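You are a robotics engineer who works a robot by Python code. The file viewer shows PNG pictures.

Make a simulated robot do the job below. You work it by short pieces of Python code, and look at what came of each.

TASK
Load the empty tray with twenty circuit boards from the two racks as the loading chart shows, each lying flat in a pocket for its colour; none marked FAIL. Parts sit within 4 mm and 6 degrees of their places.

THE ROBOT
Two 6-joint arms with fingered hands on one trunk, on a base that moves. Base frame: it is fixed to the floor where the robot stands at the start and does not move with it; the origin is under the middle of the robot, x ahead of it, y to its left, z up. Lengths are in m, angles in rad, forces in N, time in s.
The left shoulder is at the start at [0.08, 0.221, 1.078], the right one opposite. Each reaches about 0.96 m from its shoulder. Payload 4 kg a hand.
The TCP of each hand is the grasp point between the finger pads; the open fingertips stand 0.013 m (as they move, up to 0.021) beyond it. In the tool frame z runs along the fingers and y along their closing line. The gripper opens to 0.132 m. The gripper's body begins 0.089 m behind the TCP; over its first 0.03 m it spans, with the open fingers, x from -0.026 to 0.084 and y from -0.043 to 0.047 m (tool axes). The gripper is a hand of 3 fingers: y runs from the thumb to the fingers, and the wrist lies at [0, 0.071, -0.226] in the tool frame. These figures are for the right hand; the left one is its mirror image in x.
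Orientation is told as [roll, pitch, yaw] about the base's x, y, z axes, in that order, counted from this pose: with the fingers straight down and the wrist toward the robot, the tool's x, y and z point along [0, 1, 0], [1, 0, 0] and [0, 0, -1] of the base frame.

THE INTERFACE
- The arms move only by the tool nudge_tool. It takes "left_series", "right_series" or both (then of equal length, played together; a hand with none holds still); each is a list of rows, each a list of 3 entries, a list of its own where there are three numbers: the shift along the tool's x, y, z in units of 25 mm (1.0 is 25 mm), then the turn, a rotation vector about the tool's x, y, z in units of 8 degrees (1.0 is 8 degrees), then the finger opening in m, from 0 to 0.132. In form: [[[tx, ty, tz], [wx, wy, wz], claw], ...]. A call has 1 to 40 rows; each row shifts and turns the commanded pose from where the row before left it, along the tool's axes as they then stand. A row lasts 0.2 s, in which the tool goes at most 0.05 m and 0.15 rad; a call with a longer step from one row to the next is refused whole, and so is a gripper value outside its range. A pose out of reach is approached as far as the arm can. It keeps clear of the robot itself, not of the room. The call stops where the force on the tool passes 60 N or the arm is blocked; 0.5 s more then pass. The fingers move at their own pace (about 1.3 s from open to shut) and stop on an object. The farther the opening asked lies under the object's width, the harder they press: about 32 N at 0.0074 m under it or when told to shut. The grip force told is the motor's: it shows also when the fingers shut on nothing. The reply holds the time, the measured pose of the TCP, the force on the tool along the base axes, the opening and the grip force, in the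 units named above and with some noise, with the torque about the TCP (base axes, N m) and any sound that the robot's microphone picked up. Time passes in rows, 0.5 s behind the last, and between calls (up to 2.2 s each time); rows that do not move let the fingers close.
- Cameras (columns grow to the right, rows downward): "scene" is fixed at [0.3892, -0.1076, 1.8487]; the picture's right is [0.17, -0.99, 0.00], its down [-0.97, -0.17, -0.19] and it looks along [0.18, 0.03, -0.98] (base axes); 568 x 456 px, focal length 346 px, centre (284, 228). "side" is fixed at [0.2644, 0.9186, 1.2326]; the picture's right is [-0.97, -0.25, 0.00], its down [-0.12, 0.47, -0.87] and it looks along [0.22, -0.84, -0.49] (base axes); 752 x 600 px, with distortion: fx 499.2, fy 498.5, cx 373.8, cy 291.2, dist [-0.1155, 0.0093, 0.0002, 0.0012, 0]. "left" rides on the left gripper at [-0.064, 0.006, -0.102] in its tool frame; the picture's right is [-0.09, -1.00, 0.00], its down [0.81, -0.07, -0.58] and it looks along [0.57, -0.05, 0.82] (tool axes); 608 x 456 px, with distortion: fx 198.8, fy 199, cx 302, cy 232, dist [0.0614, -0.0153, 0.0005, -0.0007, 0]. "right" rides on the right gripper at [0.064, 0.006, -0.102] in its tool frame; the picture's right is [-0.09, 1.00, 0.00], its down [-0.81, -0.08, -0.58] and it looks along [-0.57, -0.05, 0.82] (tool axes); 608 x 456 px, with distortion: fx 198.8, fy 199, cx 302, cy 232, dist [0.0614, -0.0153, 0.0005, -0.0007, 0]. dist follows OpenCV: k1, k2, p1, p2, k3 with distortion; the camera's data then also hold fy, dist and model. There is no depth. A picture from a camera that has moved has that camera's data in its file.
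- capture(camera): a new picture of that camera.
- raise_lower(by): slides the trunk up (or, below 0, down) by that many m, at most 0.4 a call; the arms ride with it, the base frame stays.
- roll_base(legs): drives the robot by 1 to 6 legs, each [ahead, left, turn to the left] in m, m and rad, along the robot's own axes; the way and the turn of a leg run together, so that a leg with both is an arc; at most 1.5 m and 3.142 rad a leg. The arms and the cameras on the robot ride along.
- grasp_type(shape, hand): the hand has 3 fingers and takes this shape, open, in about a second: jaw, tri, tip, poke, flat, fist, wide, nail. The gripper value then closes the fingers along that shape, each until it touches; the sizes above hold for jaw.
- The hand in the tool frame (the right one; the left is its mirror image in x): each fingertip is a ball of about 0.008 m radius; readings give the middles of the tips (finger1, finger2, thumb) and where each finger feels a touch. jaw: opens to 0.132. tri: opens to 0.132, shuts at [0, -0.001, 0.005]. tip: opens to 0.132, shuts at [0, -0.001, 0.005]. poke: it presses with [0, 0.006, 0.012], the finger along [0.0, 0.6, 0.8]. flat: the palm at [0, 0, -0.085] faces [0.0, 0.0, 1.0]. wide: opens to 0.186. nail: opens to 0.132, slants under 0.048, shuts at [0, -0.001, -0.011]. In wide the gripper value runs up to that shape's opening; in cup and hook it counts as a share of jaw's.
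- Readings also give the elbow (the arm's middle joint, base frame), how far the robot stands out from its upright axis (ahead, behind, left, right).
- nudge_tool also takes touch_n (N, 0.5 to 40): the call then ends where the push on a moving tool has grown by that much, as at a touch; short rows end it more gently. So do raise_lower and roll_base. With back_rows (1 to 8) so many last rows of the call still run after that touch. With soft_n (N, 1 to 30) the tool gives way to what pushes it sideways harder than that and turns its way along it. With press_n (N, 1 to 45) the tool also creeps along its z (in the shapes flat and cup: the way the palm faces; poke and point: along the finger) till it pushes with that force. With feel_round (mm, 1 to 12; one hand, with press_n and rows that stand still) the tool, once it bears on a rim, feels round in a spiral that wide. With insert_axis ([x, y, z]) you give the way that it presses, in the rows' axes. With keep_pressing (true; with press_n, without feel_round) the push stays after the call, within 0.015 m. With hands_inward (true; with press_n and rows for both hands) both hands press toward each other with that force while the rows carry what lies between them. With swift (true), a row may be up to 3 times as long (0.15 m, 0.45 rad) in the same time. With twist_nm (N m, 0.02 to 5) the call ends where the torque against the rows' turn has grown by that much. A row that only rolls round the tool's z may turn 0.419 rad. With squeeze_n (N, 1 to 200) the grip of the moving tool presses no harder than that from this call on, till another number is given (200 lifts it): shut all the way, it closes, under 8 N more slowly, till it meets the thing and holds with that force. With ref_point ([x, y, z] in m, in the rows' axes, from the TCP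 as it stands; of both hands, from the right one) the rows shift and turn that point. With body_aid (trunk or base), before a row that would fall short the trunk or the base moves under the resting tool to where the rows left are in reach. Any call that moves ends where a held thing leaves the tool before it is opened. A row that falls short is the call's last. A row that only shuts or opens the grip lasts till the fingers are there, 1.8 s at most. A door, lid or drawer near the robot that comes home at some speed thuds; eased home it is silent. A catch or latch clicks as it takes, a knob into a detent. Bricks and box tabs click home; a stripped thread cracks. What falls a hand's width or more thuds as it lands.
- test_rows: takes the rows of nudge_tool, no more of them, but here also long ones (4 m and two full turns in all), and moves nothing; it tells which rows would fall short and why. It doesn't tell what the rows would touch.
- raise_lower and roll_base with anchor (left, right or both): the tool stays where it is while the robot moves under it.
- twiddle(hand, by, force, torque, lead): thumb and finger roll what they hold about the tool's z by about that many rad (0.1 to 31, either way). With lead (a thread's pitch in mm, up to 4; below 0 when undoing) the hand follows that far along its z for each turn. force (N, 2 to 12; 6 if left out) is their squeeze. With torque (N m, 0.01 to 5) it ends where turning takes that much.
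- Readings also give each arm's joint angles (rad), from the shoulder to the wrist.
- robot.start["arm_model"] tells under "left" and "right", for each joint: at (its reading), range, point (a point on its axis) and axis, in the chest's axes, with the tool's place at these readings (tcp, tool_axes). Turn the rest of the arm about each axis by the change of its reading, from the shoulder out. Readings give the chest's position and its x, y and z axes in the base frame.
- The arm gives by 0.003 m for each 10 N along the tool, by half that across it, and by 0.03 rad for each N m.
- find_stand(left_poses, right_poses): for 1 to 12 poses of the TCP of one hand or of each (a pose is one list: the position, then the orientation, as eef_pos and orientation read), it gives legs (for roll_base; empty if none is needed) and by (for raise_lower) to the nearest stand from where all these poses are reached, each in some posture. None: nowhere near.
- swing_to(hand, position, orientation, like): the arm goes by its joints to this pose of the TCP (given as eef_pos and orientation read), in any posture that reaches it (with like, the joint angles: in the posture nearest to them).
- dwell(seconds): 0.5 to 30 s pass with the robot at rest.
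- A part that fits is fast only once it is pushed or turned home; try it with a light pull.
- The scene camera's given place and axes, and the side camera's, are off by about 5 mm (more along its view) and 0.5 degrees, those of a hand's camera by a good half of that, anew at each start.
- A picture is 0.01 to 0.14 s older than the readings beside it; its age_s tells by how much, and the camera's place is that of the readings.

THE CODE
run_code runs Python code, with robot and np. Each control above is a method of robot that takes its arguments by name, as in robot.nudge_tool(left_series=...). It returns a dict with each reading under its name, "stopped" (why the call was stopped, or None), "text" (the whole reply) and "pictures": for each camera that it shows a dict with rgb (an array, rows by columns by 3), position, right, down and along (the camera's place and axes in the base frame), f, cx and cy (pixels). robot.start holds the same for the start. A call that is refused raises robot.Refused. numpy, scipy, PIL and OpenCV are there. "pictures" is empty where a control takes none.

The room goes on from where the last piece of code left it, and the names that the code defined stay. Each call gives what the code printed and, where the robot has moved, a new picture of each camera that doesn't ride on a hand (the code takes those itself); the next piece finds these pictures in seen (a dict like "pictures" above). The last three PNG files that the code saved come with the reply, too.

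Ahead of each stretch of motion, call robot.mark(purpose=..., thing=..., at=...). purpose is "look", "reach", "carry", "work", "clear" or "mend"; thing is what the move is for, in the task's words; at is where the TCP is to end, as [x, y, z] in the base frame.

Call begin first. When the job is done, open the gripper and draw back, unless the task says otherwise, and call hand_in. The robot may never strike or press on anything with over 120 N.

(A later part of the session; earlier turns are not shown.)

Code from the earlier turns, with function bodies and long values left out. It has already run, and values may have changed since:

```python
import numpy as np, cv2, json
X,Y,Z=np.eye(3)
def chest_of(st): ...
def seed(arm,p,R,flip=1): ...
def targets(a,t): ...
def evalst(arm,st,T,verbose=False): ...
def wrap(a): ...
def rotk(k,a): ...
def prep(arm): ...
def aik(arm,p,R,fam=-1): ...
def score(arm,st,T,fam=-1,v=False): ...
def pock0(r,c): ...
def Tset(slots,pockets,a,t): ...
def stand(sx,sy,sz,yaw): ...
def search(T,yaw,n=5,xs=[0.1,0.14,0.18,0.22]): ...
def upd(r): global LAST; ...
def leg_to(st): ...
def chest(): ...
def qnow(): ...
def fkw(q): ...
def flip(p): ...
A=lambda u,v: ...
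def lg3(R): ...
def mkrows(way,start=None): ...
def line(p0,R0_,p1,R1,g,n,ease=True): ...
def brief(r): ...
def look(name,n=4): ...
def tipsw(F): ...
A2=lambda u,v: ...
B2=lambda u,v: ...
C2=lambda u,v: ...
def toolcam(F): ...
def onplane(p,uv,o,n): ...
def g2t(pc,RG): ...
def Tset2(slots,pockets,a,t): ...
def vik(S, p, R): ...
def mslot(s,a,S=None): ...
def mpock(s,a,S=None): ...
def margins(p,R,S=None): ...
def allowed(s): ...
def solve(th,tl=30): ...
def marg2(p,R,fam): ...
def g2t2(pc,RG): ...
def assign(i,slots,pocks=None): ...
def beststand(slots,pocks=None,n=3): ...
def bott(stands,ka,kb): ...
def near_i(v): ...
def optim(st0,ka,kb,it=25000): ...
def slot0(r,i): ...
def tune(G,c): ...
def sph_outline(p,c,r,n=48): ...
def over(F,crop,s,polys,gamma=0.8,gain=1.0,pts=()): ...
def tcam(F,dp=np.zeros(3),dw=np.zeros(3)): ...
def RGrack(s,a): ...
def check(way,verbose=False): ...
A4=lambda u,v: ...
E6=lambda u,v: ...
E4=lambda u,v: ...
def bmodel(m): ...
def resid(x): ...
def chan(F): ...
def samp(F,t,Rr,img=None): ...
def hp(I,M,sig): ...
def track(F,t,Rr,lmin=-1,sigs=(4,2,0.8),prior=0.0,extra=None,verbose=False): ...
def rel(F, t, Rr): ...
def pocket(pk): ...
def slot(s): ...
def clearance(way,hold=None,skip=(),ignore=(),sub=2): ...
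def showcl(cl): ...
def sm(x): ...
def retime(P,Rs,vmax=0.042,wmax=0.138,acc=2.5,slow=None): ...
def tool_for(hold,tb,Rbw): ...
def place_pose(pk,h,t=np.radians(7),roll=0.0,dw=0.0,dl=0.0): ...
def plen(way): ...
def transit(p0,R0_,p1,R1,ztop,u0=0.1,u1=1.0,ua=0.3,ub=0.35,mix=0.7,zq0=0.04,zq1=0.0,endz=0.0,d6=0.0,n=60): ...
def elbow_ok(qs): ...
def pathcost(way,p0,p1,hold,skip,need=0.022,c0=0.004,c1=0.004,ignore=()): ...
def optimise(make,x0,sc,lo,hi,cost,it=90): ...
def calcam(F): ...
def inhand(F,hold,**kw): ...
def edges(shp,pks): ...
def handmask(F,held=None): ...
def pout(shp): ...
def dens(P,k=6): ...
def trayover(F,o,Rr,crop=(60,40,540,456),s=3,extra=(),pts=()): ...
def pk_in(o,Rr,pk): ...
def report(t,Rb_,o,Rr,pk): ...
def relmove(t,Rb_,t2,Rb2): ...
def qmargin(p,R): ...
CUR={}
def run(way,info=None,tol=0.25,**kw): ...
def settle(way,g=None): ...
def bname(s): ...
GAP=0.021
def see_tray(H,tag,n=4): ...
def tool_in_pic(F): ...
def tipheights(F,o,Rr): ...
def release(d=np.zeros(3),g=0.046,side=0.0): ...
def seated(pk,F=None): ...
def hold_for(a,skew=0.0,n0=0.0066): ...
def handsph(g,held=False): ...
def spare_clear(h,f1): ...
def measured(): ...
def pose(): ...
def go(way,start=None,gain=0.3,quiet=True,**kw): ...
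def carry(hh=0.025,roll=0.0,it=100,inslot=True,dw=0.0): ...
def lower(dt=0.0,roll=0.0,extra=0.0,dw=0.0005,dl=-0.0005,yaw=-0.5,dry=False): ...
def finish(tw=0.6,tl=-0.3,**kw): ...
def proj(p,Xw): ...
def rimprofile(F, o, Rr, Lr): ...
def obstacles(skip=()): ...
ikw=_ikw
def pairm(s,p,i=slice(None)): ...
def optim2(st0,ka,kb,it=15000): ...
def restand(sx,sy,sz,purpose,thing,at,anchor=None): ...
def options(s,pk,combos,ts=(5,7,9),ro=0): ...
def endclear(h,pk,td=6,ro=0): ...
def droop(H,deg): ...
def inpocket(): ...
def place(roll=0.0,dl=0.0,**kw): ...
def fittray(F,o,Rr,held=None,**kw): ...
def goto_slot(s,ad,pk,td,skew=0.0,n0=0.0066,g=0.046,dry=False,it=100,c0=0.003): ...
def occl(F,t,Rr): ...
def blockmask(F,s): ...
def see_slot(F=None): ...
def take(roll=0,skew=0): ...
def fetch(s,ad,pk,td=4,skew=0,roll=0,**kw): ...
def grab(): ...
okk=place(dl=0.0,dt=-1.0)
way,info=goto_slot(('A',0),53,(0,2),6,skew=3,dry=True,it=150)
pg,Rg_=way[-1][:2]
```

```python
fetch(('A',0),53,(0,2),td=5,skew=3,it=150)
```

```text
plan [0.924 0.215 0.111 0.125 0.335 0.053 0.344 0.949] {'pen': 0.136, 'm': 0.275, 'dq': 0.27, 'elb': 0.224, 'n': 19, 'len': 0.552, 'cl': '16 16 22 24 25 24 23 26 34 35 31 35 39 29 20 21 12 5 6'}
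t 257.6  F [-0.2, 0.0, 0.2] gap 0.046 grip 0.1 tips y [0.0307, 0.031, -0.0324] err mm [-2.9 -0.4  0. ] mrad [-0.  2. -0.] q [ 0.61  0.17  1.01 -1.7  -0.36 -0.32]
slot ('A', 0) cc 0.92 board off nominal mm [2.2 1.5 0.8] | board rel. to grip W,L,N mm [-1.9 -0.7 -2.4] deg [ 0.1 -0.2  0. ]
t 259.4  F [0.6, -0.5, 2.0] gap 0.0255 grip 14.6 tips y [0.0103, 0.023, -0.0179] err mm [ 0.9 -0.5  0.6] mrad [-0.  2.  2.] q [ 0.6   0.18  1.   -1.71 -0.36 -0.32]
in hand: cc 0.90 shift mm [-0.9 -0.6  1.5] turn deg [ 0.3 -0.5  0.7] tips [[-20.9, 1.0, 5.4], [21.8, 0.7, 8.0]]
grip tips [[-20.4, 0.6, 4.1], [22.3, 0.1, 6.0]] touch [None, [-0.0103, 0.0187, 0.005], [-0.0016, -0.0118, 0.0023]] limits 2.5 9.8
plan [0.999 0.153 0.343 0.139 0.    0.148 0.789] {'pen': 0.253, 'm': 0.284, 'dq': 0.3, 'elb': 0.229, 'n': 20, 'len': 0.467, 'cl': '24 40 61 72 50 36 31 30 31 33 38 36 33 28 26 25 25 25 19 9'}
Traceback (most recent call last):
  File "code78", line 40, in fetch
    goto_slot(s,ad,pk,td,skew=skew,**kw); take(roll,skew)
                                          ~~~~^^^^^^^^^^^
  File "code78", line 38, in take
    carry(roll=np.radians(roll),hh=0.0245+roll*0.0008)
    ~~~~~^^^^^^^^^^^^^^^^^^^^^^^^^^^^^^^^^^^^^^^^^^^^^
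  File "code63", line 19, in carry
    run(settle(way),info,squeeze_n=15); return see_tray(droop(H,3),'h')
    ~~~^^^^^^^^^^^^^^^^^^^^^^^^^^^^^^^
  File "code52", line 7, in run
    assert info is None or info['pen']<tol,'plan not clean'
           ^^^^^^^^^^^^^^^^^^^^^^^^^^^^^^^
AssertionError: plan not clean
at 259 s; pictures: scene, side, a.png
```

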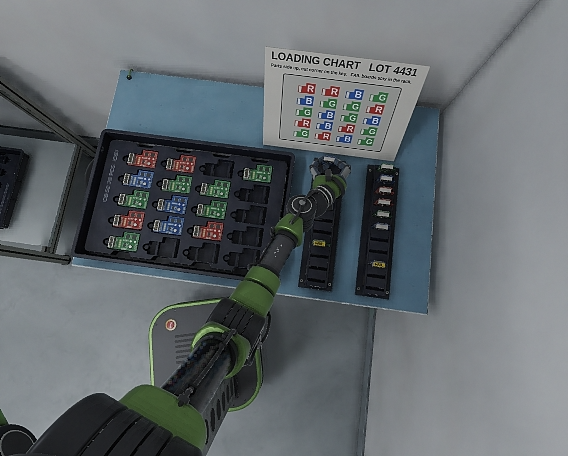

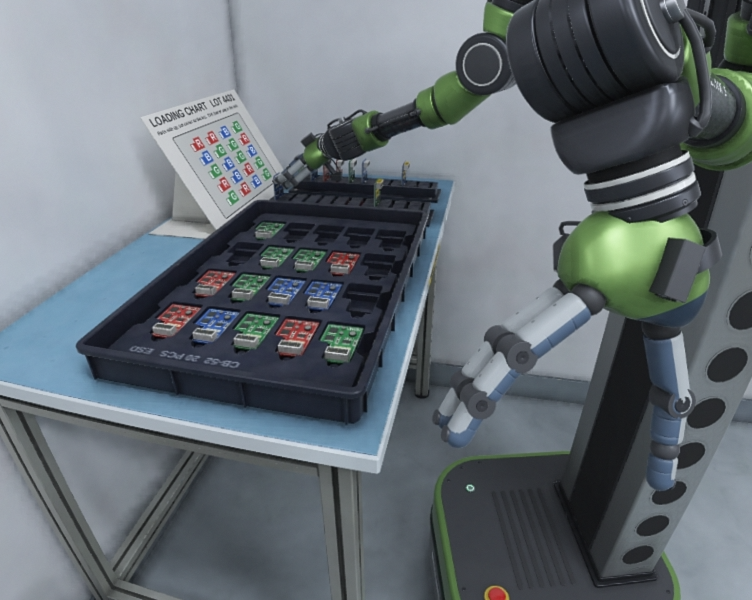

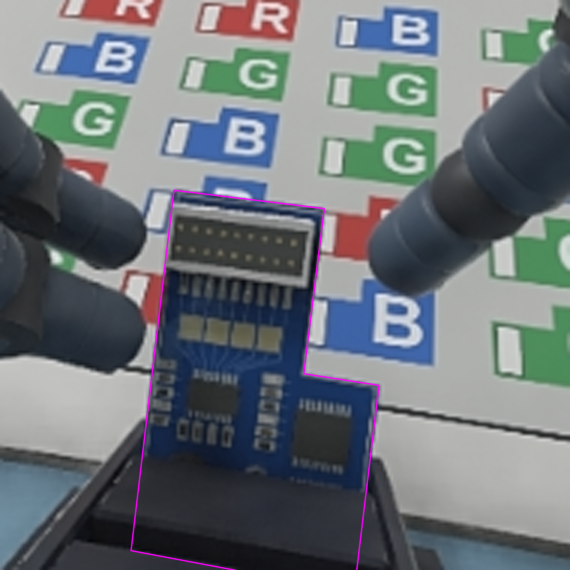

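```python
_retime=retime
def retime(P,Rs,vmax=0.042,wmax=0.138,acc=2.5,slow=None):
    if slow is None:
        qs=[ikw(a,b) for a,b in zip(P,Rs)]
        if all(q is not None for q in qs):
            dq=np.abs(np.diff(np.array(qs),axis=0)).max(1)/0.2
            dm=np.array([max(np.linalg.norm(P[i+1]-P[i])/vmax,np.linalg.norm(lg3(Rs[i].T@Rs[i+1]))/wmax) for i in range(len(P)-1)])
            slow=np.r_[1,np.clip(dq/np.maximum(dm,1e-6),1,3)]
    return _retime(P,Rs,vmax,wmax,acc,slow)
carry(hh=0.0245,it=140)
```

```text
plan [0.965 0.046 0.3   0.379 0.23  0.172 0.367] {'pen': 0.0, 'm': 0.285, 'dq': 0.2, 'elb': 0.237, 'n': 21, 'len': 0.435, 'cl': '15 23 39 52 57 41 24 23 25 27 31 38 35 31 25 23 20 20 20 15 9'}
t 265.6  F [0.5, -0.2, -0.9] gap 0.0221 grip 11.0 tips y [0.0103, 0.0225, -0.017] err mm [ 1.   1.1 -0.5] mrad [ 1. -1. -4.] q [-0.26  0.52  0.72 -0.76 -0.92 -2.69]
in hand: cc 0.93 shift mm [-0.9 -0.8  1.5] turn deg [-1.3 -0.9  0.3] tips [[-20.7, 0.9, 4.6], [20.9, 1.4, 7.9]]
tray fit: n 242 inl 0.85 med 0.20 o [0.7071 0.4225 0.8384] rot deg [0.02 0.23 1.85] 
board vs pocket: origin mm [ 1.1 -1.2 24.5] tilt/roll/yaw deg [ 9.2 -1.3  0.1] corners [[-16.4, 8.9, 24.1], [18.6, 8.9, 24.9], [18.7, -28.6, 18.8], [35.7, -28.6, 19.2], [35.9, -75.0, 11.7], [-16.1, -75.0, 10.5]]
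at 266 s; pictures: scene, side, b.png
```

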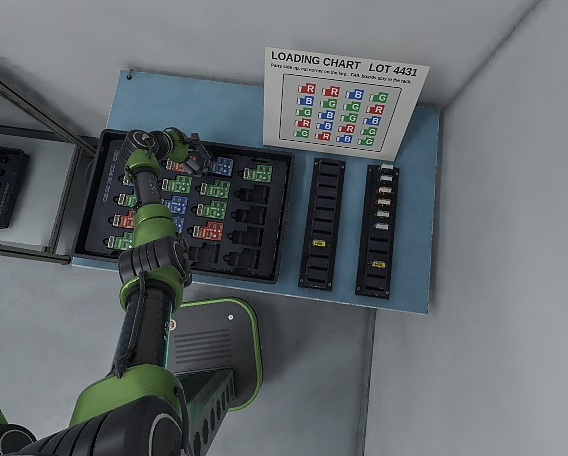

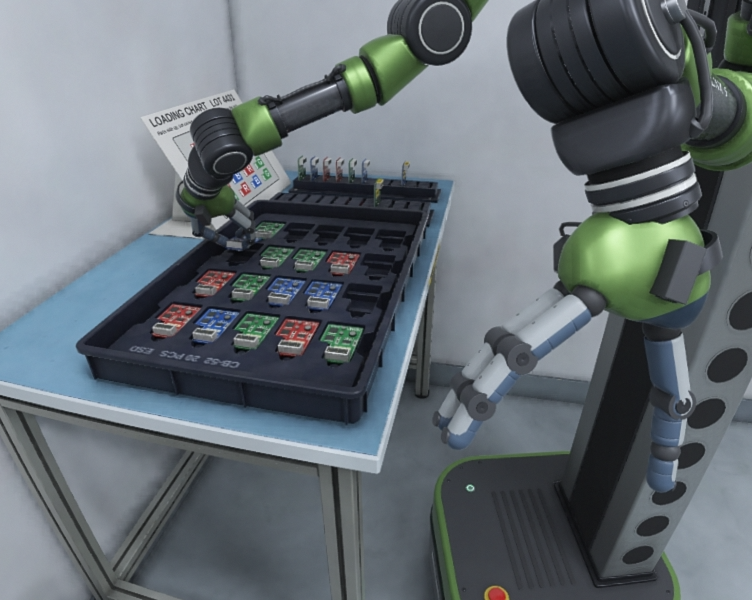

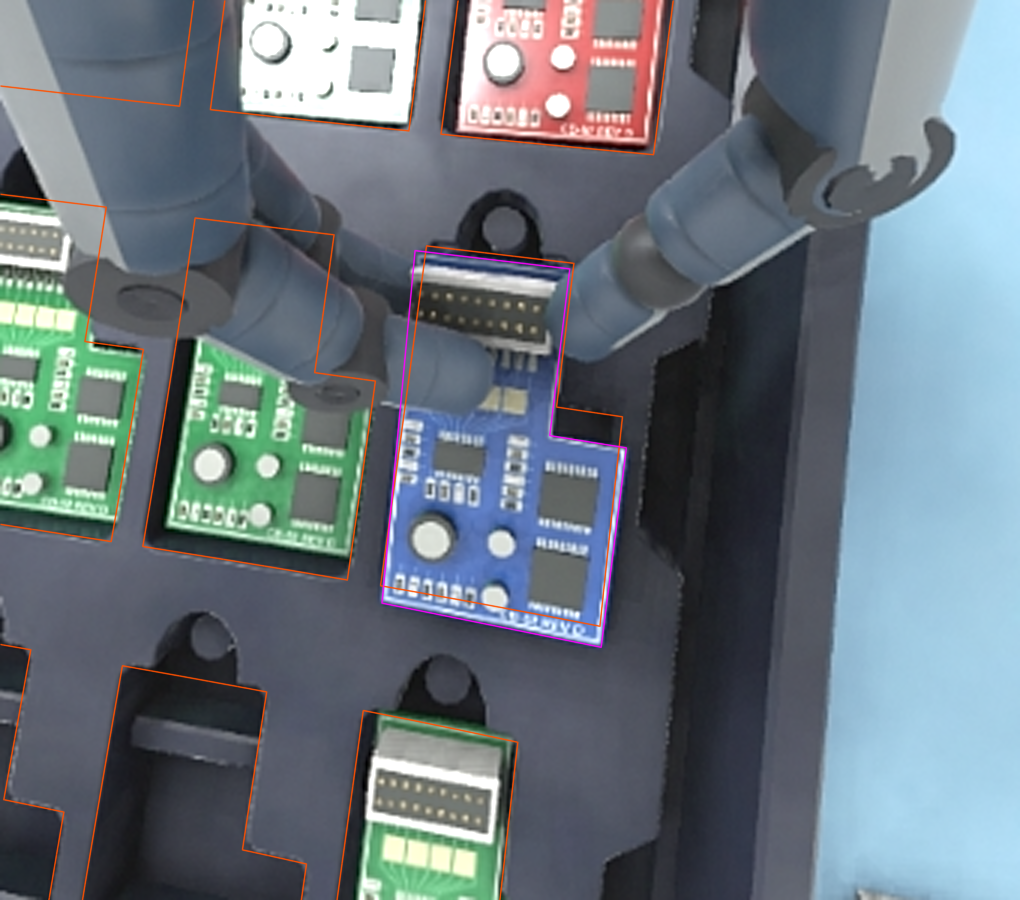

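```python
okk=place(dl=-0.0002); print(okk)
```

```text
move mm [ -0.3   1.  -19.8] turn [-0.   1.3 -0.7] final h 4.9 tilt 8.6
t 267.3  F [0.4, -0.3, 0.8] gap 0.0223 grip 5.9 tips y [0.014, 0.0216, -0.019] err mm [ 1.8 -1.  -0.3] mrad [ 5. -1. -2.] q [-0.26  0.61  0.5  -0.81 -0.84 -2.58]
in hand: cc 0.92 shift mm [ 0.6 -0.4 -0.2] turn deg [-1.8  1.1 -0.5] tips [[-20.3, 1.1, 5.7], [22.0, 0.3, 6.3]]
tray fit: n 232 inl 0.84 med 0.20 o [0.7073 0.4224 0.8381] rot deg [0.01 0.15 2.  ] 
board vs pocket: origin mm [ 1.5 -1.   3.9] tilt/roll/yaw deg [ 7.6  1.2 -1.2] corners [[-15.8, 9.4, 4.0], [19.2, 8.8, 3.3], [18.4, -28.9, -1.7], [35.4, -29.2, -2.1], [34.4, -75.8, -8.3], [-17.6, -74.8, -7.2]]
gaps mm [4.1 2.3 0.7 1.5 1.4 2.4 2.8 3.4 1.4]
t 269.4  F [0.6, -0.5, -0.1] gap 0.0458 grip 0.0 tips y [0.0309, 0.0311, -0.033] err mm [ 1.   0.6 -0.3] mrad [ 5. -1. -2.] q [-0.26  0.57  0.61 -0.77 -0.89 -2.65]
tray fit: n 256 inl 0.82 med 0.22 o [0.7073 0.423  0.8384] rot deg [0.13 0.33 1.89] 
board vs pocket: origin mm [ 0.8 -0.3 -4.7] tilt/roll/yaw deg [0.2 0.1 0.8] corners [[-16.9, 9.5, -6.2], [18.1, 9.9, -6.3], [18.6, -28.1, -6.4], [35.6, -27.8, -6.4], [36.2, -74.8, -6.6], [-15.7, -75.5, -6.5]]
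SEATED (0, 2) cc 0.92
True
at 269 s; pictures: scene, side, c.png
```

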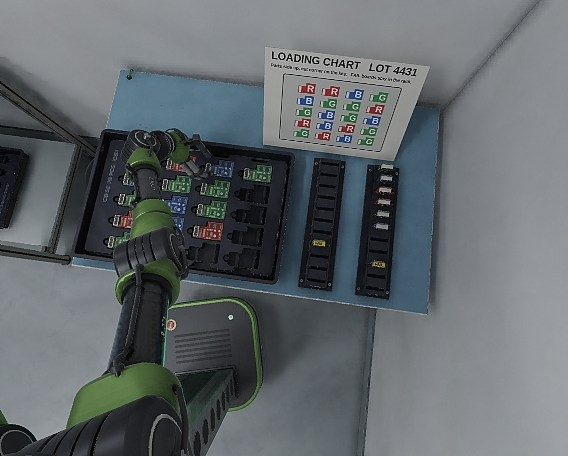

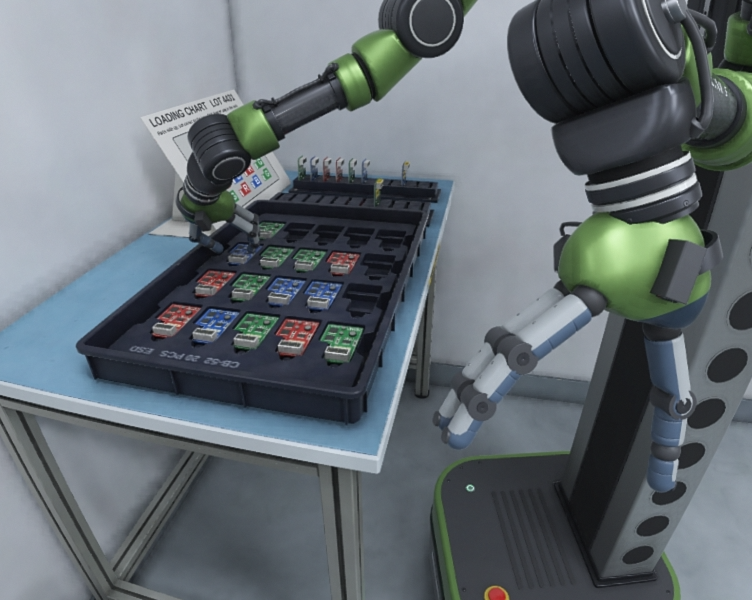

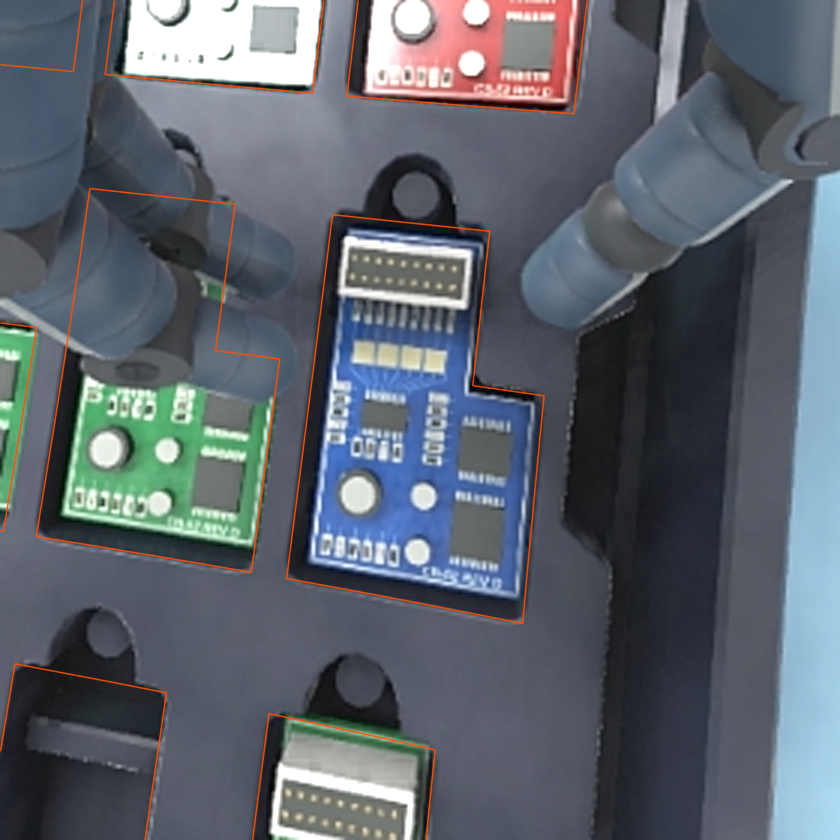

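```python
for s,pk,As in ((('B',5),(4,2),(28,32,35)),(('B',4),(4,3),(28,32,36)),(('B',3),(4,1),(32,36,38))):
    options(s,pk,[(a,0) for a in As],ro=2)
    for a in As:
        for ro in (2,3): print('   ',a,ro,[endclear(hold_for(np.radians(a),0.0),pk,td,ro) for td in (4,7)])
print('ref (4,0):',endclear(hold_for(np.radians(36),0.0),(4,0),5,2))
```

```text
('B', 5) (4, 2) a 28 skew 0 slot 0.4 pocket {5: 0.42, 7: 0.42, 9: 0.41}
('B', 5) (4, 2) a 32 skew 0 slot 0.31 pocket {5: 0.41, 7: 0.41, 9: 0.41}
('B', 5) (4, 2) a 35 skew 0 slot 0.21 pocket {5: 0.41, 7: 0.41, 9: 0.41}
    28 2 [[(1.0, (16, 'rim near')), (1.1, (15, 'rim near'))], [(1.6, (16, 'rim near')), (1.6, (15, 'rim near'))]]
    28 3 [[(1.7, (16, 'rim near')), (1.8, (15, 'rim near'))], [(2.3, (16, 'rim near')), (2.3, (15, 'rim near'))]]
    32 2 [[(1.8, (16, 'rim near')), (1.7, (15, 'rim near'))], [(2.4, (16, 'rim near')), (2.2, (15, 'rim near'))]]
    32 3 [[(2.5, (16, 'rim near')), (2.4, (15, 'rim near'))], [(3.2, (16, 'rim near')), (2.9, (15, 'rim near'))]]
    35 2 [[(2.4, (16, 'rim near')), (2.2, (15, 'rim near'))], [(3.0, (16, 'rim near')), (2.7, (15, 'rim near'))]]
    35 3 [[(3.2, (16, 'rim near')), (3.0, (15, 'rim near'))], [(3.8, (15, 'rim near')), (3.4, (15, 'rim near'))]]
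('B', 4) (4, 3) a 28 skew 0 slot 0.38 pocket {5: 0.27, 7: 0.27, 9: 0.26}
('B', 4) (4, 3) a 32 skew 0 slot 0.31 pocket {5: 0.26, 7: 0.26, 9: 0.25}
('B', 4) (4, 3) a 36 skew 0 slot 0.24 pocket {5: 0.25, 7: 0.24, 9: 0.24}
    28 2 [[(1.0, (16, 'rim near')), (1.1, (15, 'rim near'))], [(1.6, (16, 'rim near')), (1.6, (15, 'rim near'))]]
    28 3 [[(1.7, (16, 'rim near')), (1.8, (15, 'rim near'))], [(2.3, (16, 'rim near')), (2.3, (15, 'rim near'))]]
    32 2 [[(1.8, (16, 'rim near')), (1.7, (15, 'rim near'))], [(2.4, (16, 'rim near')), (2.2, (15, 'rim near'))]]
    32 3 [[(2.5, (16, 'rim near')), (2.4, (15, 'rim near'))], [(3.2, (16, 'rim near')), (2.9, (15, 'rim near'))]]
    36 2 [[(2.6, (16, 'rim near')), (2.4, (15, 'rim near'))], [(3.3, (16, 'rim near')), (2.8, (15, 'rim near'))]]
    36 3 [[(3.4, (16, 'rim near')), (3.1, (15, 'rim near'))], [(3.9, (15, 'rim near')), (3.6, (15, 'rim near'))]]
('B', 3) (4, 1) a 32 skew 0 slot 0.28 pocket {5: -1.0, 7: 0.17, 9: 0.26}
('B', 3) (4, 1) a 36 skew 0 slot 0.21 pocket {5: 0.26, 7: 0.33, 9: 0.38}
('B', 3) (4, 1) a 38 skew 0 slot 0.17 pocket {5: 0.33, 7: 0.38, 9: 0.43}
    32 2 [[(1.8, (16, 'rim near')), (1.7, (15, 'rim near'))], [(2.4, (16, 'rim near')), (2.2, (15, 'rim near'))]]
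    32 3 [[(2.5, (16, 'rim near')), (2.4, (15, 'rim near'))], [(3.2, (16, 'rim near')), (2.9, (15, 'rim near'))]]
    36 2 [[(2.6, (16, 'rim near')), (2.4, (15, 'rim near'))], [(3.3, (16, 'rim near')), (2.8, (15, 'rim near'))]]
    36 3 [[(3.4, (16, 'rim near')), (3.1, (15, 'rim near'))], [(3.9, (15, 'rim near')), (3.6, (15, 'rim near'))]]
    38 2 [[(3.1, (16, 'rim near')), (2.7, (15, 'rim near'))], [(3.5, (15, 'rim near')), (3.2, (15, 'rim near'))]]
    38 3 [[(3.9, (15, 'rim near')), (3.5, (15, 'rim near'))], [(4.1, (15, 'rim near')), (3.9, (15, 'rim near'))]]
ref (4,0): [(-2.1, (24, (4, 0))), (2.5, (15, 'rim near'))]
at 269 s; pictures: none, as the robot has not moved
```

```python
fetch(('B',5),35,(4,2),td=5,skew=0,roll=2.5)
```

```text
plan [0.925 0.04  0.344 0.113 0.191 0.14  0.335 1.   ] {'pen': 0.0, 'm': 0.209, 'dq': 0.16, 'elb': 0.224, 'n': 17, 'len': 0.561, 'cl': '14 16 21 25 25 35 40 21 22 29 44 59 57 25 13 5 6'}
t 274.6  F [0.2, -0.1, 0.1] gap 0.0453 grip 0.1 tips y [0.0309, 0.0311, -0.0315] err mm [-0.4  1.4 -0.1] mrad [-1.  5. -3.] q [ 1.18  0.08  1.31  0.34 -0.4  -2.78]
slot ('B', 5) cc 0.95 board off nominal mm [0.7 0.7 1.4] | board rel. to grip W,L,N mm [ 1.2  0.1 -0.3] deg [ 0.4  0.3 -0. ]
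t 276.7  F [0.8, -1.3, 0.0] gap 0.0241 grip 14.7 tips y [0.0088, 0.0223, -0.0181] err mm [-0.2 -0.2  1.4] mrad [-1.  3. -0.] q [ 1.18  0.08  1.3   0.34 -0.4  -2.79]
in hand: cc 0.93 shift mm [-1.2  0.3  0.4] turn deg [ 0.7 -0.2  1. ] tips [[-20.0, 0.8, 6.7], [22.1, 1.0, 6.8]]
grip tips [[-20.1, -0.2, 6.3], [22.6, -1.0, 6.1]] touch [None, [-0.01, 0.018, 0.0046], [-0.0021, -0.0117, 0.0028]] limits 2.5 9.8
plan [0.982 0.068 0.307 0.4   0.197 0.224 0.094] {'pen': 0.0, 'm': 0.199, 'dq': 0.17, 'elb': 0.162, 'n': 21, 'len': 0.619, 'cl': '20 16 15 18 47 38 25 24 24 34 25 23 26 40 36 32 27 23 18 13 10'}
t 282.7  F [-0.5, 0.6, 0.1] gap 0.0226 grip 6.3 tips y [0.0137, 0.0223, -0.02] err mm [-0.3 -2.  -0.8] mrad [ 0.  0. -4.] q [-0.73  0.07  1.26 -0.83 -1.53 -2.6 ]
in hand: cc 0.94 shift mm [-0.5  0.  -0.3] turn deg [-0.9  0.2 -0.3] tips [[-20.9, -1.0, 7.2], [23.2, -0.1, 7.8]]
tray fit: n 269 inl 0.87 med 0.24 o [0.7059 0.4229 0.8384] rot deg [0.18 0.3  1.98] 
board vs pocket: origin mm [-0.7 -2.  24.1] tilt/roll/yaw deg [ 9.6  2.4 -0.7] corners [[-18.1, 8.3, 25.0], [16.9, 8.0, 23.5], [16.3, -29.5, 17.2], [33.3, -29.6, 16.4], [32.6, -75.9, 8.6], [-19.4, -75.5, 10.8]]
at 283 s; pictures: scene, side, a.png, b.png
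```

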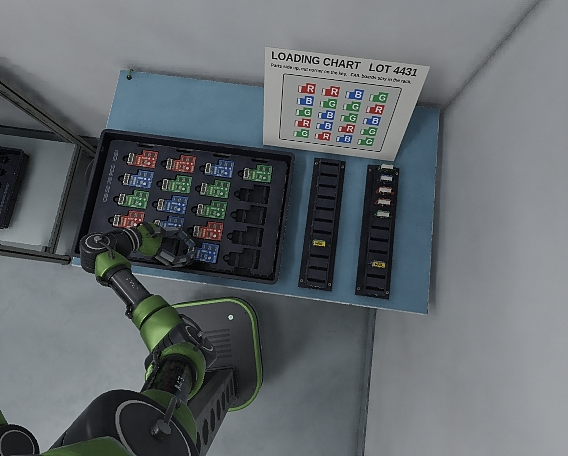

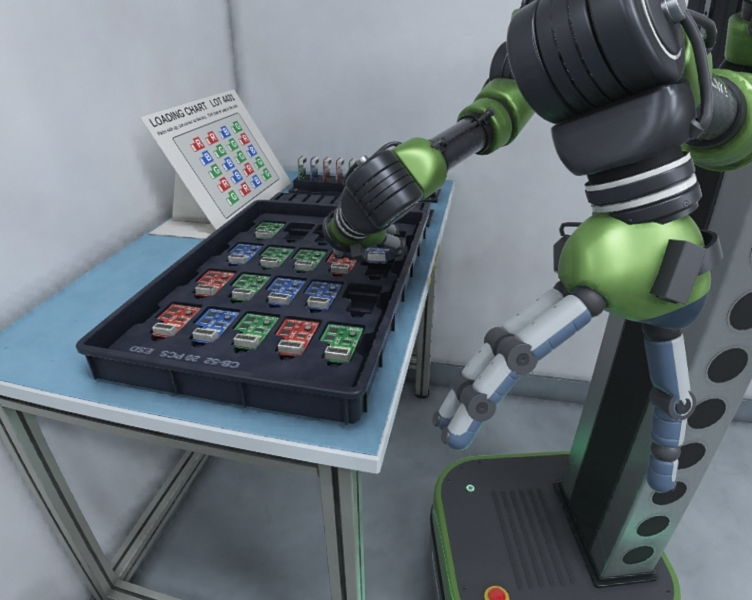

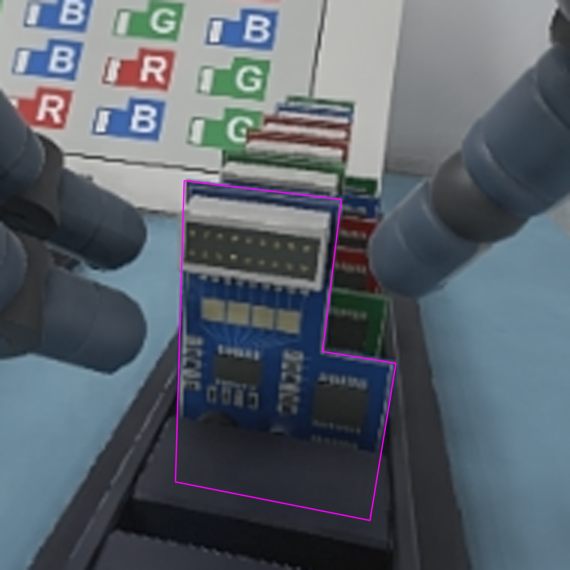

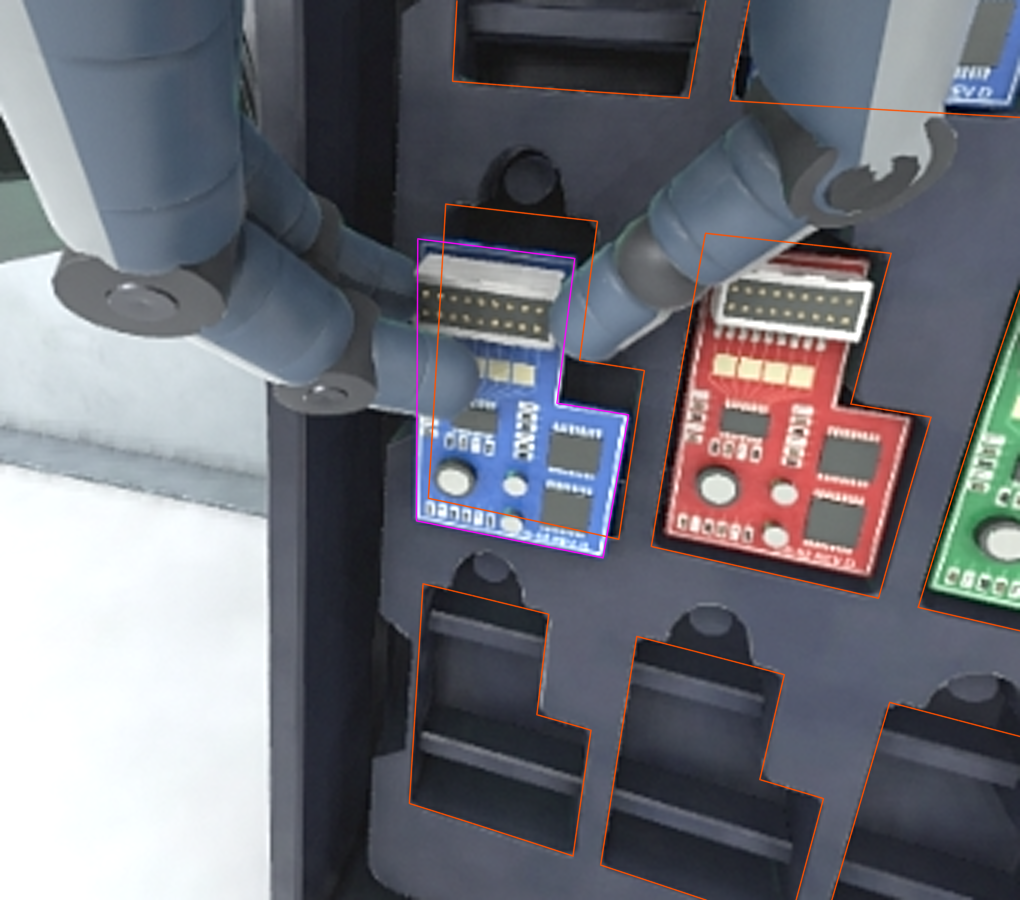

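```python
okk=place(roll=2.2,dl=0.0004); print(okk)
```

```text
move mm [  1.1   2.9 -20.6] turn [ 0.  -0.3 -0.3] final h 3.4 tilt 6.2
t 284.1  F [-0.6, 0.3, -0.4] gap 0.0225 grip 7.6 tips y [0.014, 0.0223, -0.02] err mm [-0.3  0.2  0.6] mrad [-0. -4.  3.] q [-0.73  0.1   1.16 -0.84 -1.48 -2.54]
in hand: cc 0.94 shift mm [ 0.2 -0.7 -0.4] turn deg [-3.1  0.1 -0.3] tips [[-21.2, -0.7, 7.5], [22.9, 0.3, 8.2]]
tray fit: n 224 inl 0.90 med 0.22 o [0.7071 0.4222 0.8362] rot deg [0.13 0.39 1.89] 
board vs pocket: origin mm [1.  1.3 4. ] tilt/roll/yaw deg [ 6.5  2.  -0.9] corners [[-16.4, 11.6, 4.2], [18.6, 11.2, 2.9], [17.9, -26.6, -1.4], [34.9, -26.8, -2.0], [34.1, -73.5, -7.3], [-17.8, -72.8, -5.4]]
gaps mm [3.5 2.1 1.3 1.9 1.9 2.7 0.6 1.1 3.7]
t 286.1  F [0.2, 0.3, -0.4] gap 0.0406 grip 0.0 tips y [0.028, 0.0287, -0.0289] err mm [ 0.   0.1 -1.7] mrad [ 1. -4.  2.] q [-0.73  0.09  1.21 -0.83 -1.5  -2.57]
tray fit: n 257 inl 0.89 med 0.23 o [0.7075 0.4217 0.8379] rot deg [0.07 0.31 1.97] 
board vs pocket: origin mm [ 1.1 -0.7 -5. ] tilt/roll/yaw deg [ 0.1 -0.1  0. ] corners [[-16.4, 9.3, -6.7], [18.6, 9.3, -6.6], [18.6, -28.7, -6.6], [35.6, -28.7, -6.6], [35.6, -75.7, -6.7], [-16.4, -75.7, -6.8]]
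SEATED (4, 2) cc 0.94
True
at 286 s; pictures: scene, side, c.png
```

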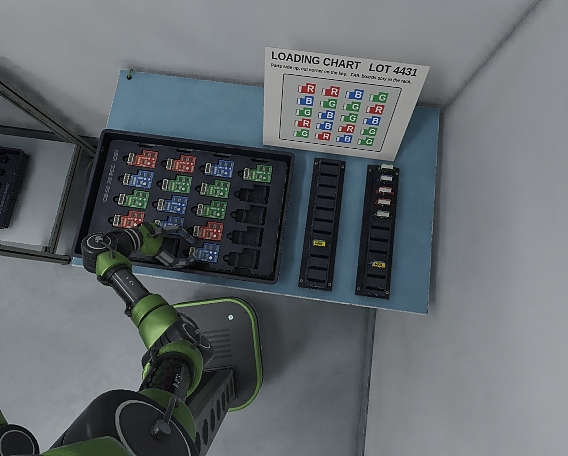

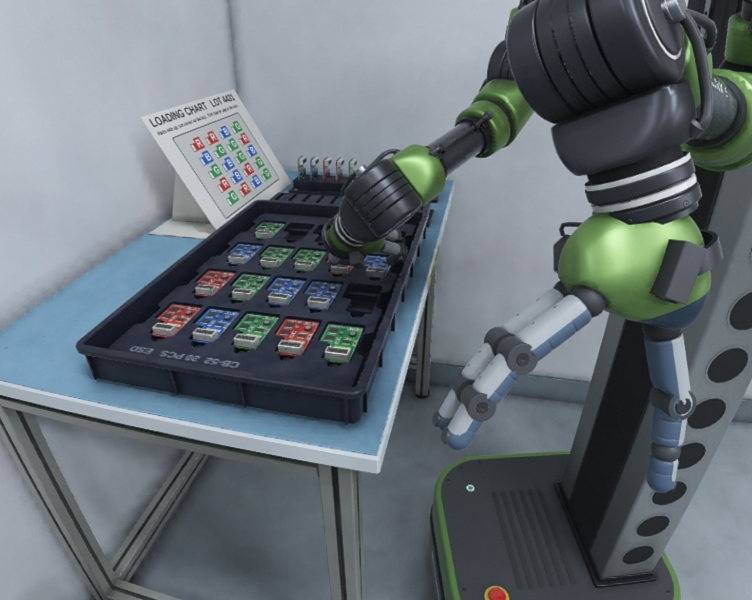

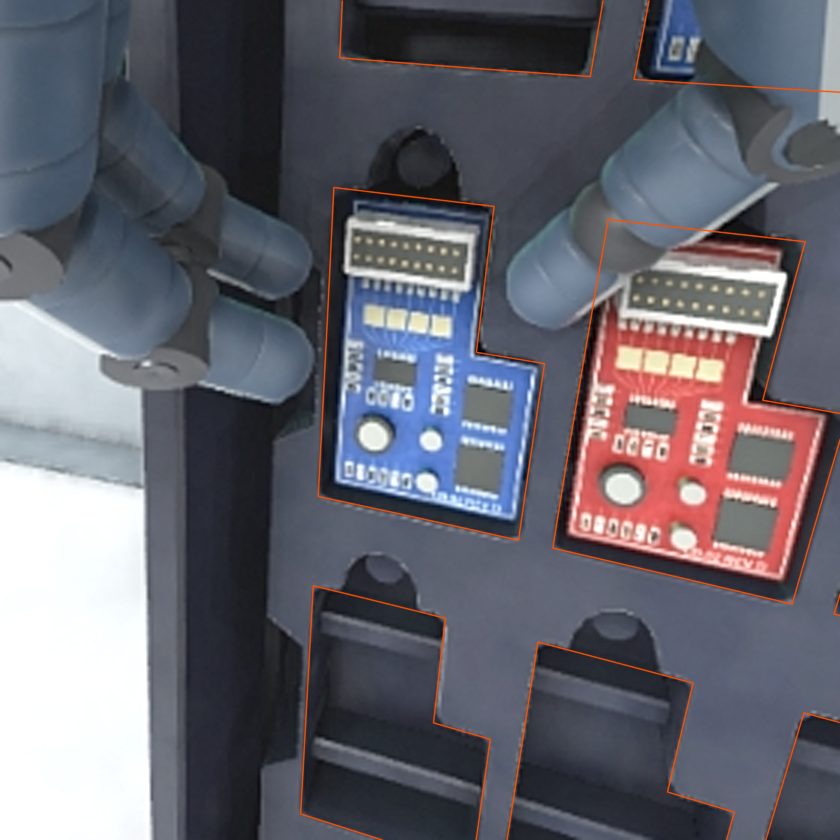

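```python
fetch(('B',4),35,(4,3),td=5,skew=0,roll=2.5)
```

```text
plan [0.93  0.04  0.37  0.146 0.126 0.206 0.054 0.975] {'pen': 0.0, 'm': 0.187, 'dq': 0.15, 'elb': 0.167, 'n': 19, 'len': 0.57, 'cl': '13 16 20 24 28 31 35 39 23 22 33 33 23 28 40 25 12 5 6'}
t 291.1  F [0.0, -0.9, 0.0] gap 0.0465 grip 0.1 tips y [0.0307, 0.0304, -0.0317] err mm [-0.3  0.4 -0. ] mrad [ 0. -4.  0.] q [ 1.11  0.15  1.21  0.23 -0.36 -2.65]
slot ('B', 4) cc 0.96 board off nominal mm [ 1.1 -0.2  0.9] | board rel. to grip W,L,N mm [-0.2  0.2 -0.2] deg [-0.2 -0.   0.1]
t 293.9  F [0.3, -0.5, 0.6] gap 0.0234 grip 11.6 tips y [0.0101, 0.0228, -0.0185] err mm [ 0.6  0.8 -0.2] mrad [ 1. -2.  2.] q [ 1.11  0.14  1.22  0.23 -0.36 -2.65]
in hand: cc 0.94 shift mm [-1.1  0.3  0. ] turn deg [ 0.4 -0.1  1.7] tips [[-20.5, 0.1, 7.0], [22.4, -0.5, 7.1]]
grip tips [[-20.2, 0.0, 6.6], [22.5, -1.2, 6.5]] touch [None, [-0.0099, 0.0176, 0.0053], [-0.0023, -0.0118, 0.0044]] limits 2.5 9.8
plan [0.996 0.01  0.12  0.359 0.626 0.196 0.221] {'pen': 0.0, 'm': 0.161, 'dq': 0.14, 'elb': 0.149, 'n': 21, 'len': 0.574, 'cl': '19 15 12 22 33 60 79 69 61 51 45 39 33 28 25 24 27 32 24 17 10'}
t 299.6  F [-0.6, -0.7, 0.0] gap 0.0226 grip 8.1 tips y [0.0135, 0.0219, -0.0196] err mm [0.6 0.3 1.6] mrad [2. 1. 3.] q [-0.51 -0.18  1.53 -0.86 -1.38 -2.76]
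in hand: cc 0.94 shift mm [-0.6 -0.  -0.8] turn deg [-1.3  0.3 -0.6] tips [[-20.6, 0.9, 8.0], [22.7, -0.5, 7.6]]
tray fit: n 148 inl 0.82 med 0.21 o [0.7088 0.4213 0.8369] rot deg [-0.03  0.5   1.88] 
board vs pocket: origin mm [-0.4  0.1 25. ] tilt/roll/yaw deg [ 9.4  2.5 -0.6] corners [[-17.8, 10.4, 25.9], [17.2, 10.2, 24.3], [16.6, -27.3, 18.1], [33.6, -27.4, 17.4], [33.0, -73.8, 9.7], [-19.0, -73.5, 12.0]]
at 300 s; pictures: scene, side, a.png, b.png
```

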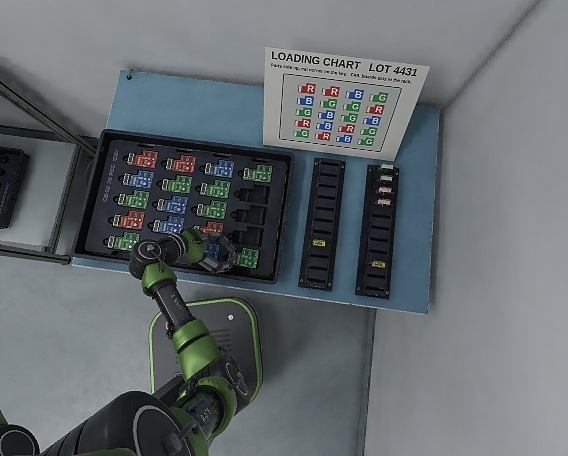

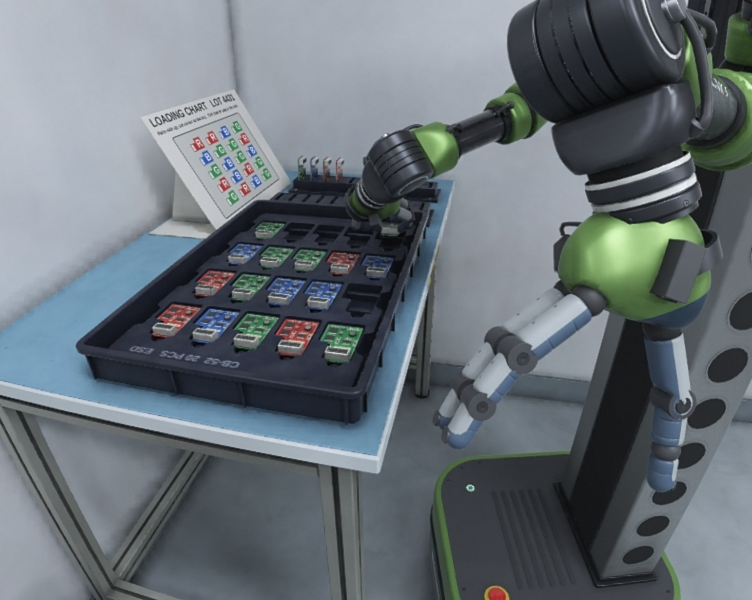

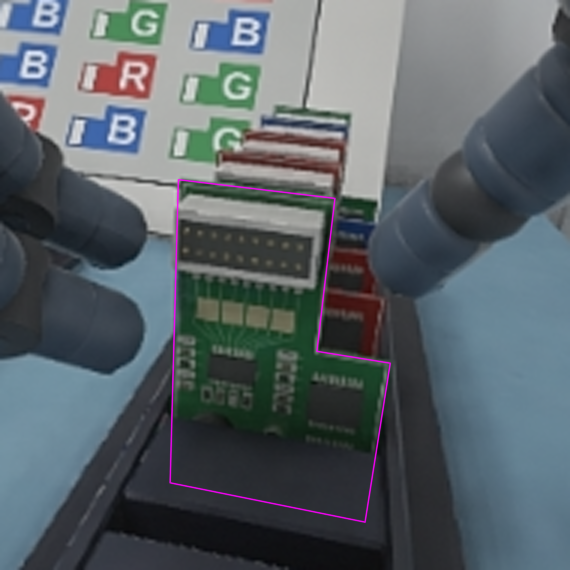

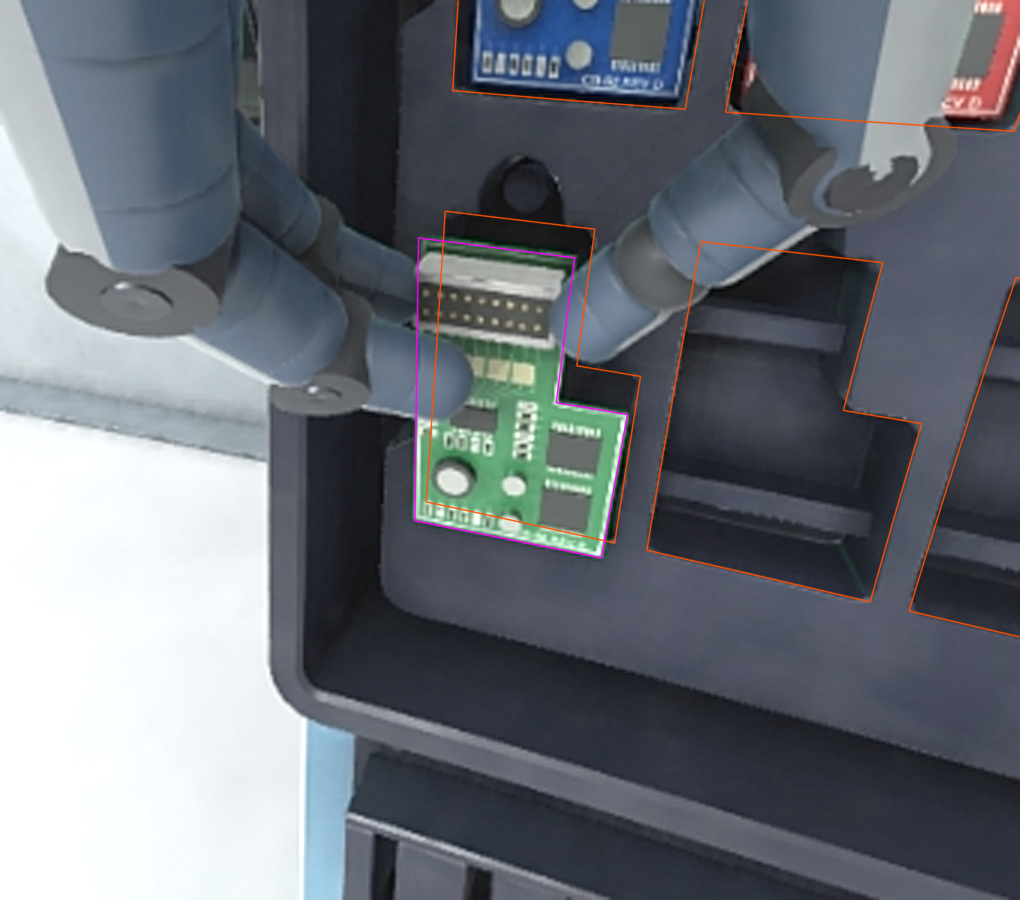

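```python
okk=place(roll=2.2,dl=0.0003); print(okk)
```

```text
move mm [  0.8   0.7 -22.1] turn [ 0.  -0.3 -0.3] final h 2.8 tilt 5.7
t 301.3  F [-1.0, 0.2, -0.3] gap 0.0222 grip 5.9 tips y [0.0135, 0.0223, -0.0202] err mm [ 0.3 -0.6 -1.6] mrad [ 2. -1. -2.] q [-0.51 -0.15  1.44 -0.87 -1.34 -2.7 ]
in hand: cc 0.93 shift mm [ 0.1 -0.6  0.1] turn deg [-3.6 -0.3  0.3] tips [[-21.0, 0.4, 8.2], [23.1, 0.5, 7.6]]
tray fit: n 149 inl 0.87 med 0.22 o [0.7092 0.4205 0.8367] rot deg [-0.    0.41  1.83] 
board vs pocket: origin mm [ 0.5 -0.5  2.7] tilt/roll/yaw deg [ 5.8  1.7 -0.7] corners [[-16.9, 9.8, 2.7], [18.0, 9.5, 1.6], [17.5, -28.3, -2.3], [34.5, -28.5, -2.8], [33.9, -75.3, -7.6], [-18.1, -74.7, -5.9]]
gaps mm [2.9 1.8 1.8 2.4 2.3 2.9 2.4 2.9 1.9]
t 303.4  F [0.4, 0.5, 0.1] gap 0.0384 grip 0.1 tips y [0.0272, 0.0286, -0.0301] err mm [-1.2 -0.3  1.1] mrad [ 2. -1. -2.] q [-0.5  -0.16  1.48 -0.87 -1.36 -2.72]
tray fit: n 153 inl 0.88 med 0.22 o [0.7074 0.421  0.8364] rot deg [0.03 0.51 1.86] 
board vs pocket: origin mm [-0.2 -0.2 -5.6] tilt/roll/yaw deg [-0.  -0.4 -0.5] corners [[-17.6, 10.0, -7.3], [17.4, 9.7, -7.1], [17.1, -28.3, -7.1], [34.1, -28.4, -6.9], [33.7, -75.4, -6.9], [-18.3, -75.0, -7.3]]
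SEATED (4, 3) cc 0.94
True
at 303 s; pictures: scene, side, c.png
```

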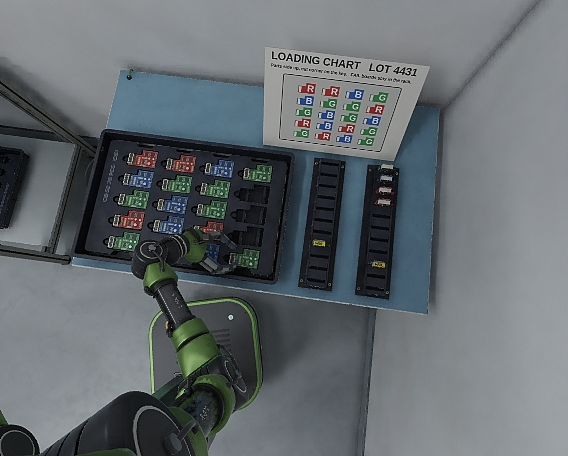

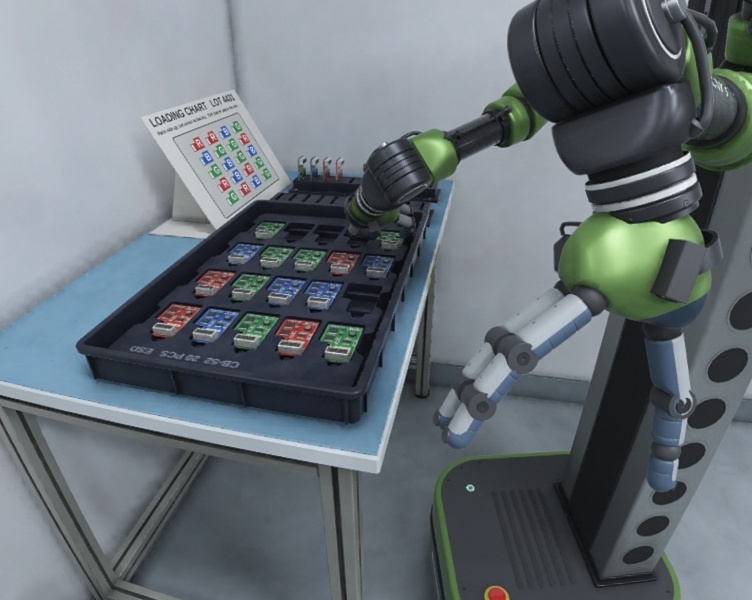

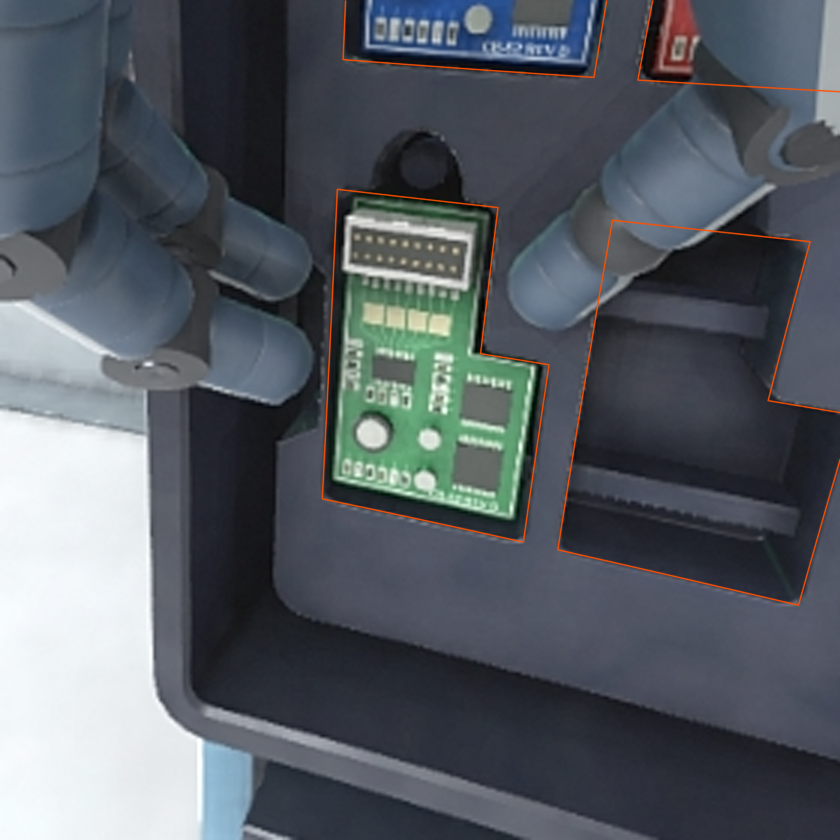

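```python
fetch(('B',3),36,(4,1),td=6,skew=0,roll=2.5)
```

```text
plan [0.934 0.04  0.464 0.188 0.048 0.4   0.55  0.944] {'pen': 0.0, 'm': 0.191, 'dq': 0.17, 'elb': 0.138, 'n': 19, 'len': 0.476, 'cl': '17 22 30 36 40 35 26 25 29 38 40 24 22 33 49 29 13 6 6'}
t 308.5  F [0.5, 0.0, 0.0] gap 0.0442 grip 0.1 tips y [0.0303, 0.0313, -0.032] err mm [-1.5 -0.1  0.5] mrad [2. 1. 4.] q [ 1.06  0.22  1.12  0.13 -0.32 -2.51]
slot ('B', 3) cc 0.95 board off nominal mm [0.1 1.8 1.3] | board rel. to grip W,L,N mm [ 0.5 -0.8 -1.5] deg [ 0.1 -0.1  0.1]
t 310.6  F [0.9, -0.1, 0.9] gap 0.0259 grip 14.7 tips y [0.0101, 0.0225, -0.018] err mm [-0.3  0.9  0.7] mrad [2. 0. 3.] q [ 1.05  0.22  1.11  0.13 -0.31 -2.51]
in hand: cc 0.94 shift mm [-0.6  0.6  1.4] turn deg [ 0.5 -0.5  0.9] tips [[-20.5, 0.3, 6.8], [21.6, 0.0, 6.3]]
grip tips [[-20.7, -0.5, 5.4], [22.0, -1.2, 5.0]] touch [None, [-0.0097, 0.0178, 0.0051], [-0.002, -0.0123, 0.0025]] limits 2.5 9.8
plan [0.987 0.083 0.359 0.341 0.08  0.313 0.467] {'pen': 0.0, 'm': 0.282, 'dq': 0.2, 'elb': 0.18, 'n': 22, 'len': 0.748, 'cl': '19 16 17 26 63 68 65 47 35 27 31 46 43 40 37 34 32 27 20 18 14 8'}
t 316.8  F [-0.2, 0.4, -0.6] gap 0.0226 grip 5.0 tips y [0.0156, 0.0223, -0.0208] err mm [ 1.5  0.  -2. ] mrad [-0.  3. -3.] q [-0.85  0.4   0.82 -0.78 -1.51 -2.42]
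in hand: cc 0.93 shift mm [ 0.4  0.  -0.2] turn deg [ 0.9  0.3 -0.9] tips [[-21.9, -0.4, 7.1], [23.0, 0.4, 7.5]]
tray fit: n 223 inl 0.77 med 0.23 o [0.7082 0.421  0.8376] rot deg [0.08 0.3  1.89] 
board vs pocket: origin mm [ 2.  -0.2 22.9] tilt/roll/yaw deg [12.4  2.9 -1.3] corners [[-15.3, 10.2, 24.4], [19.7, 9.6, 22.6], [18.6, -27.5, 14.4], [35.6, -27.8, 13.6], [34.2, -73.7, 3.5], [-17.7, -72.8, 6.2]]
at 317 s; pictures: scene, side, a.png, b.png
```

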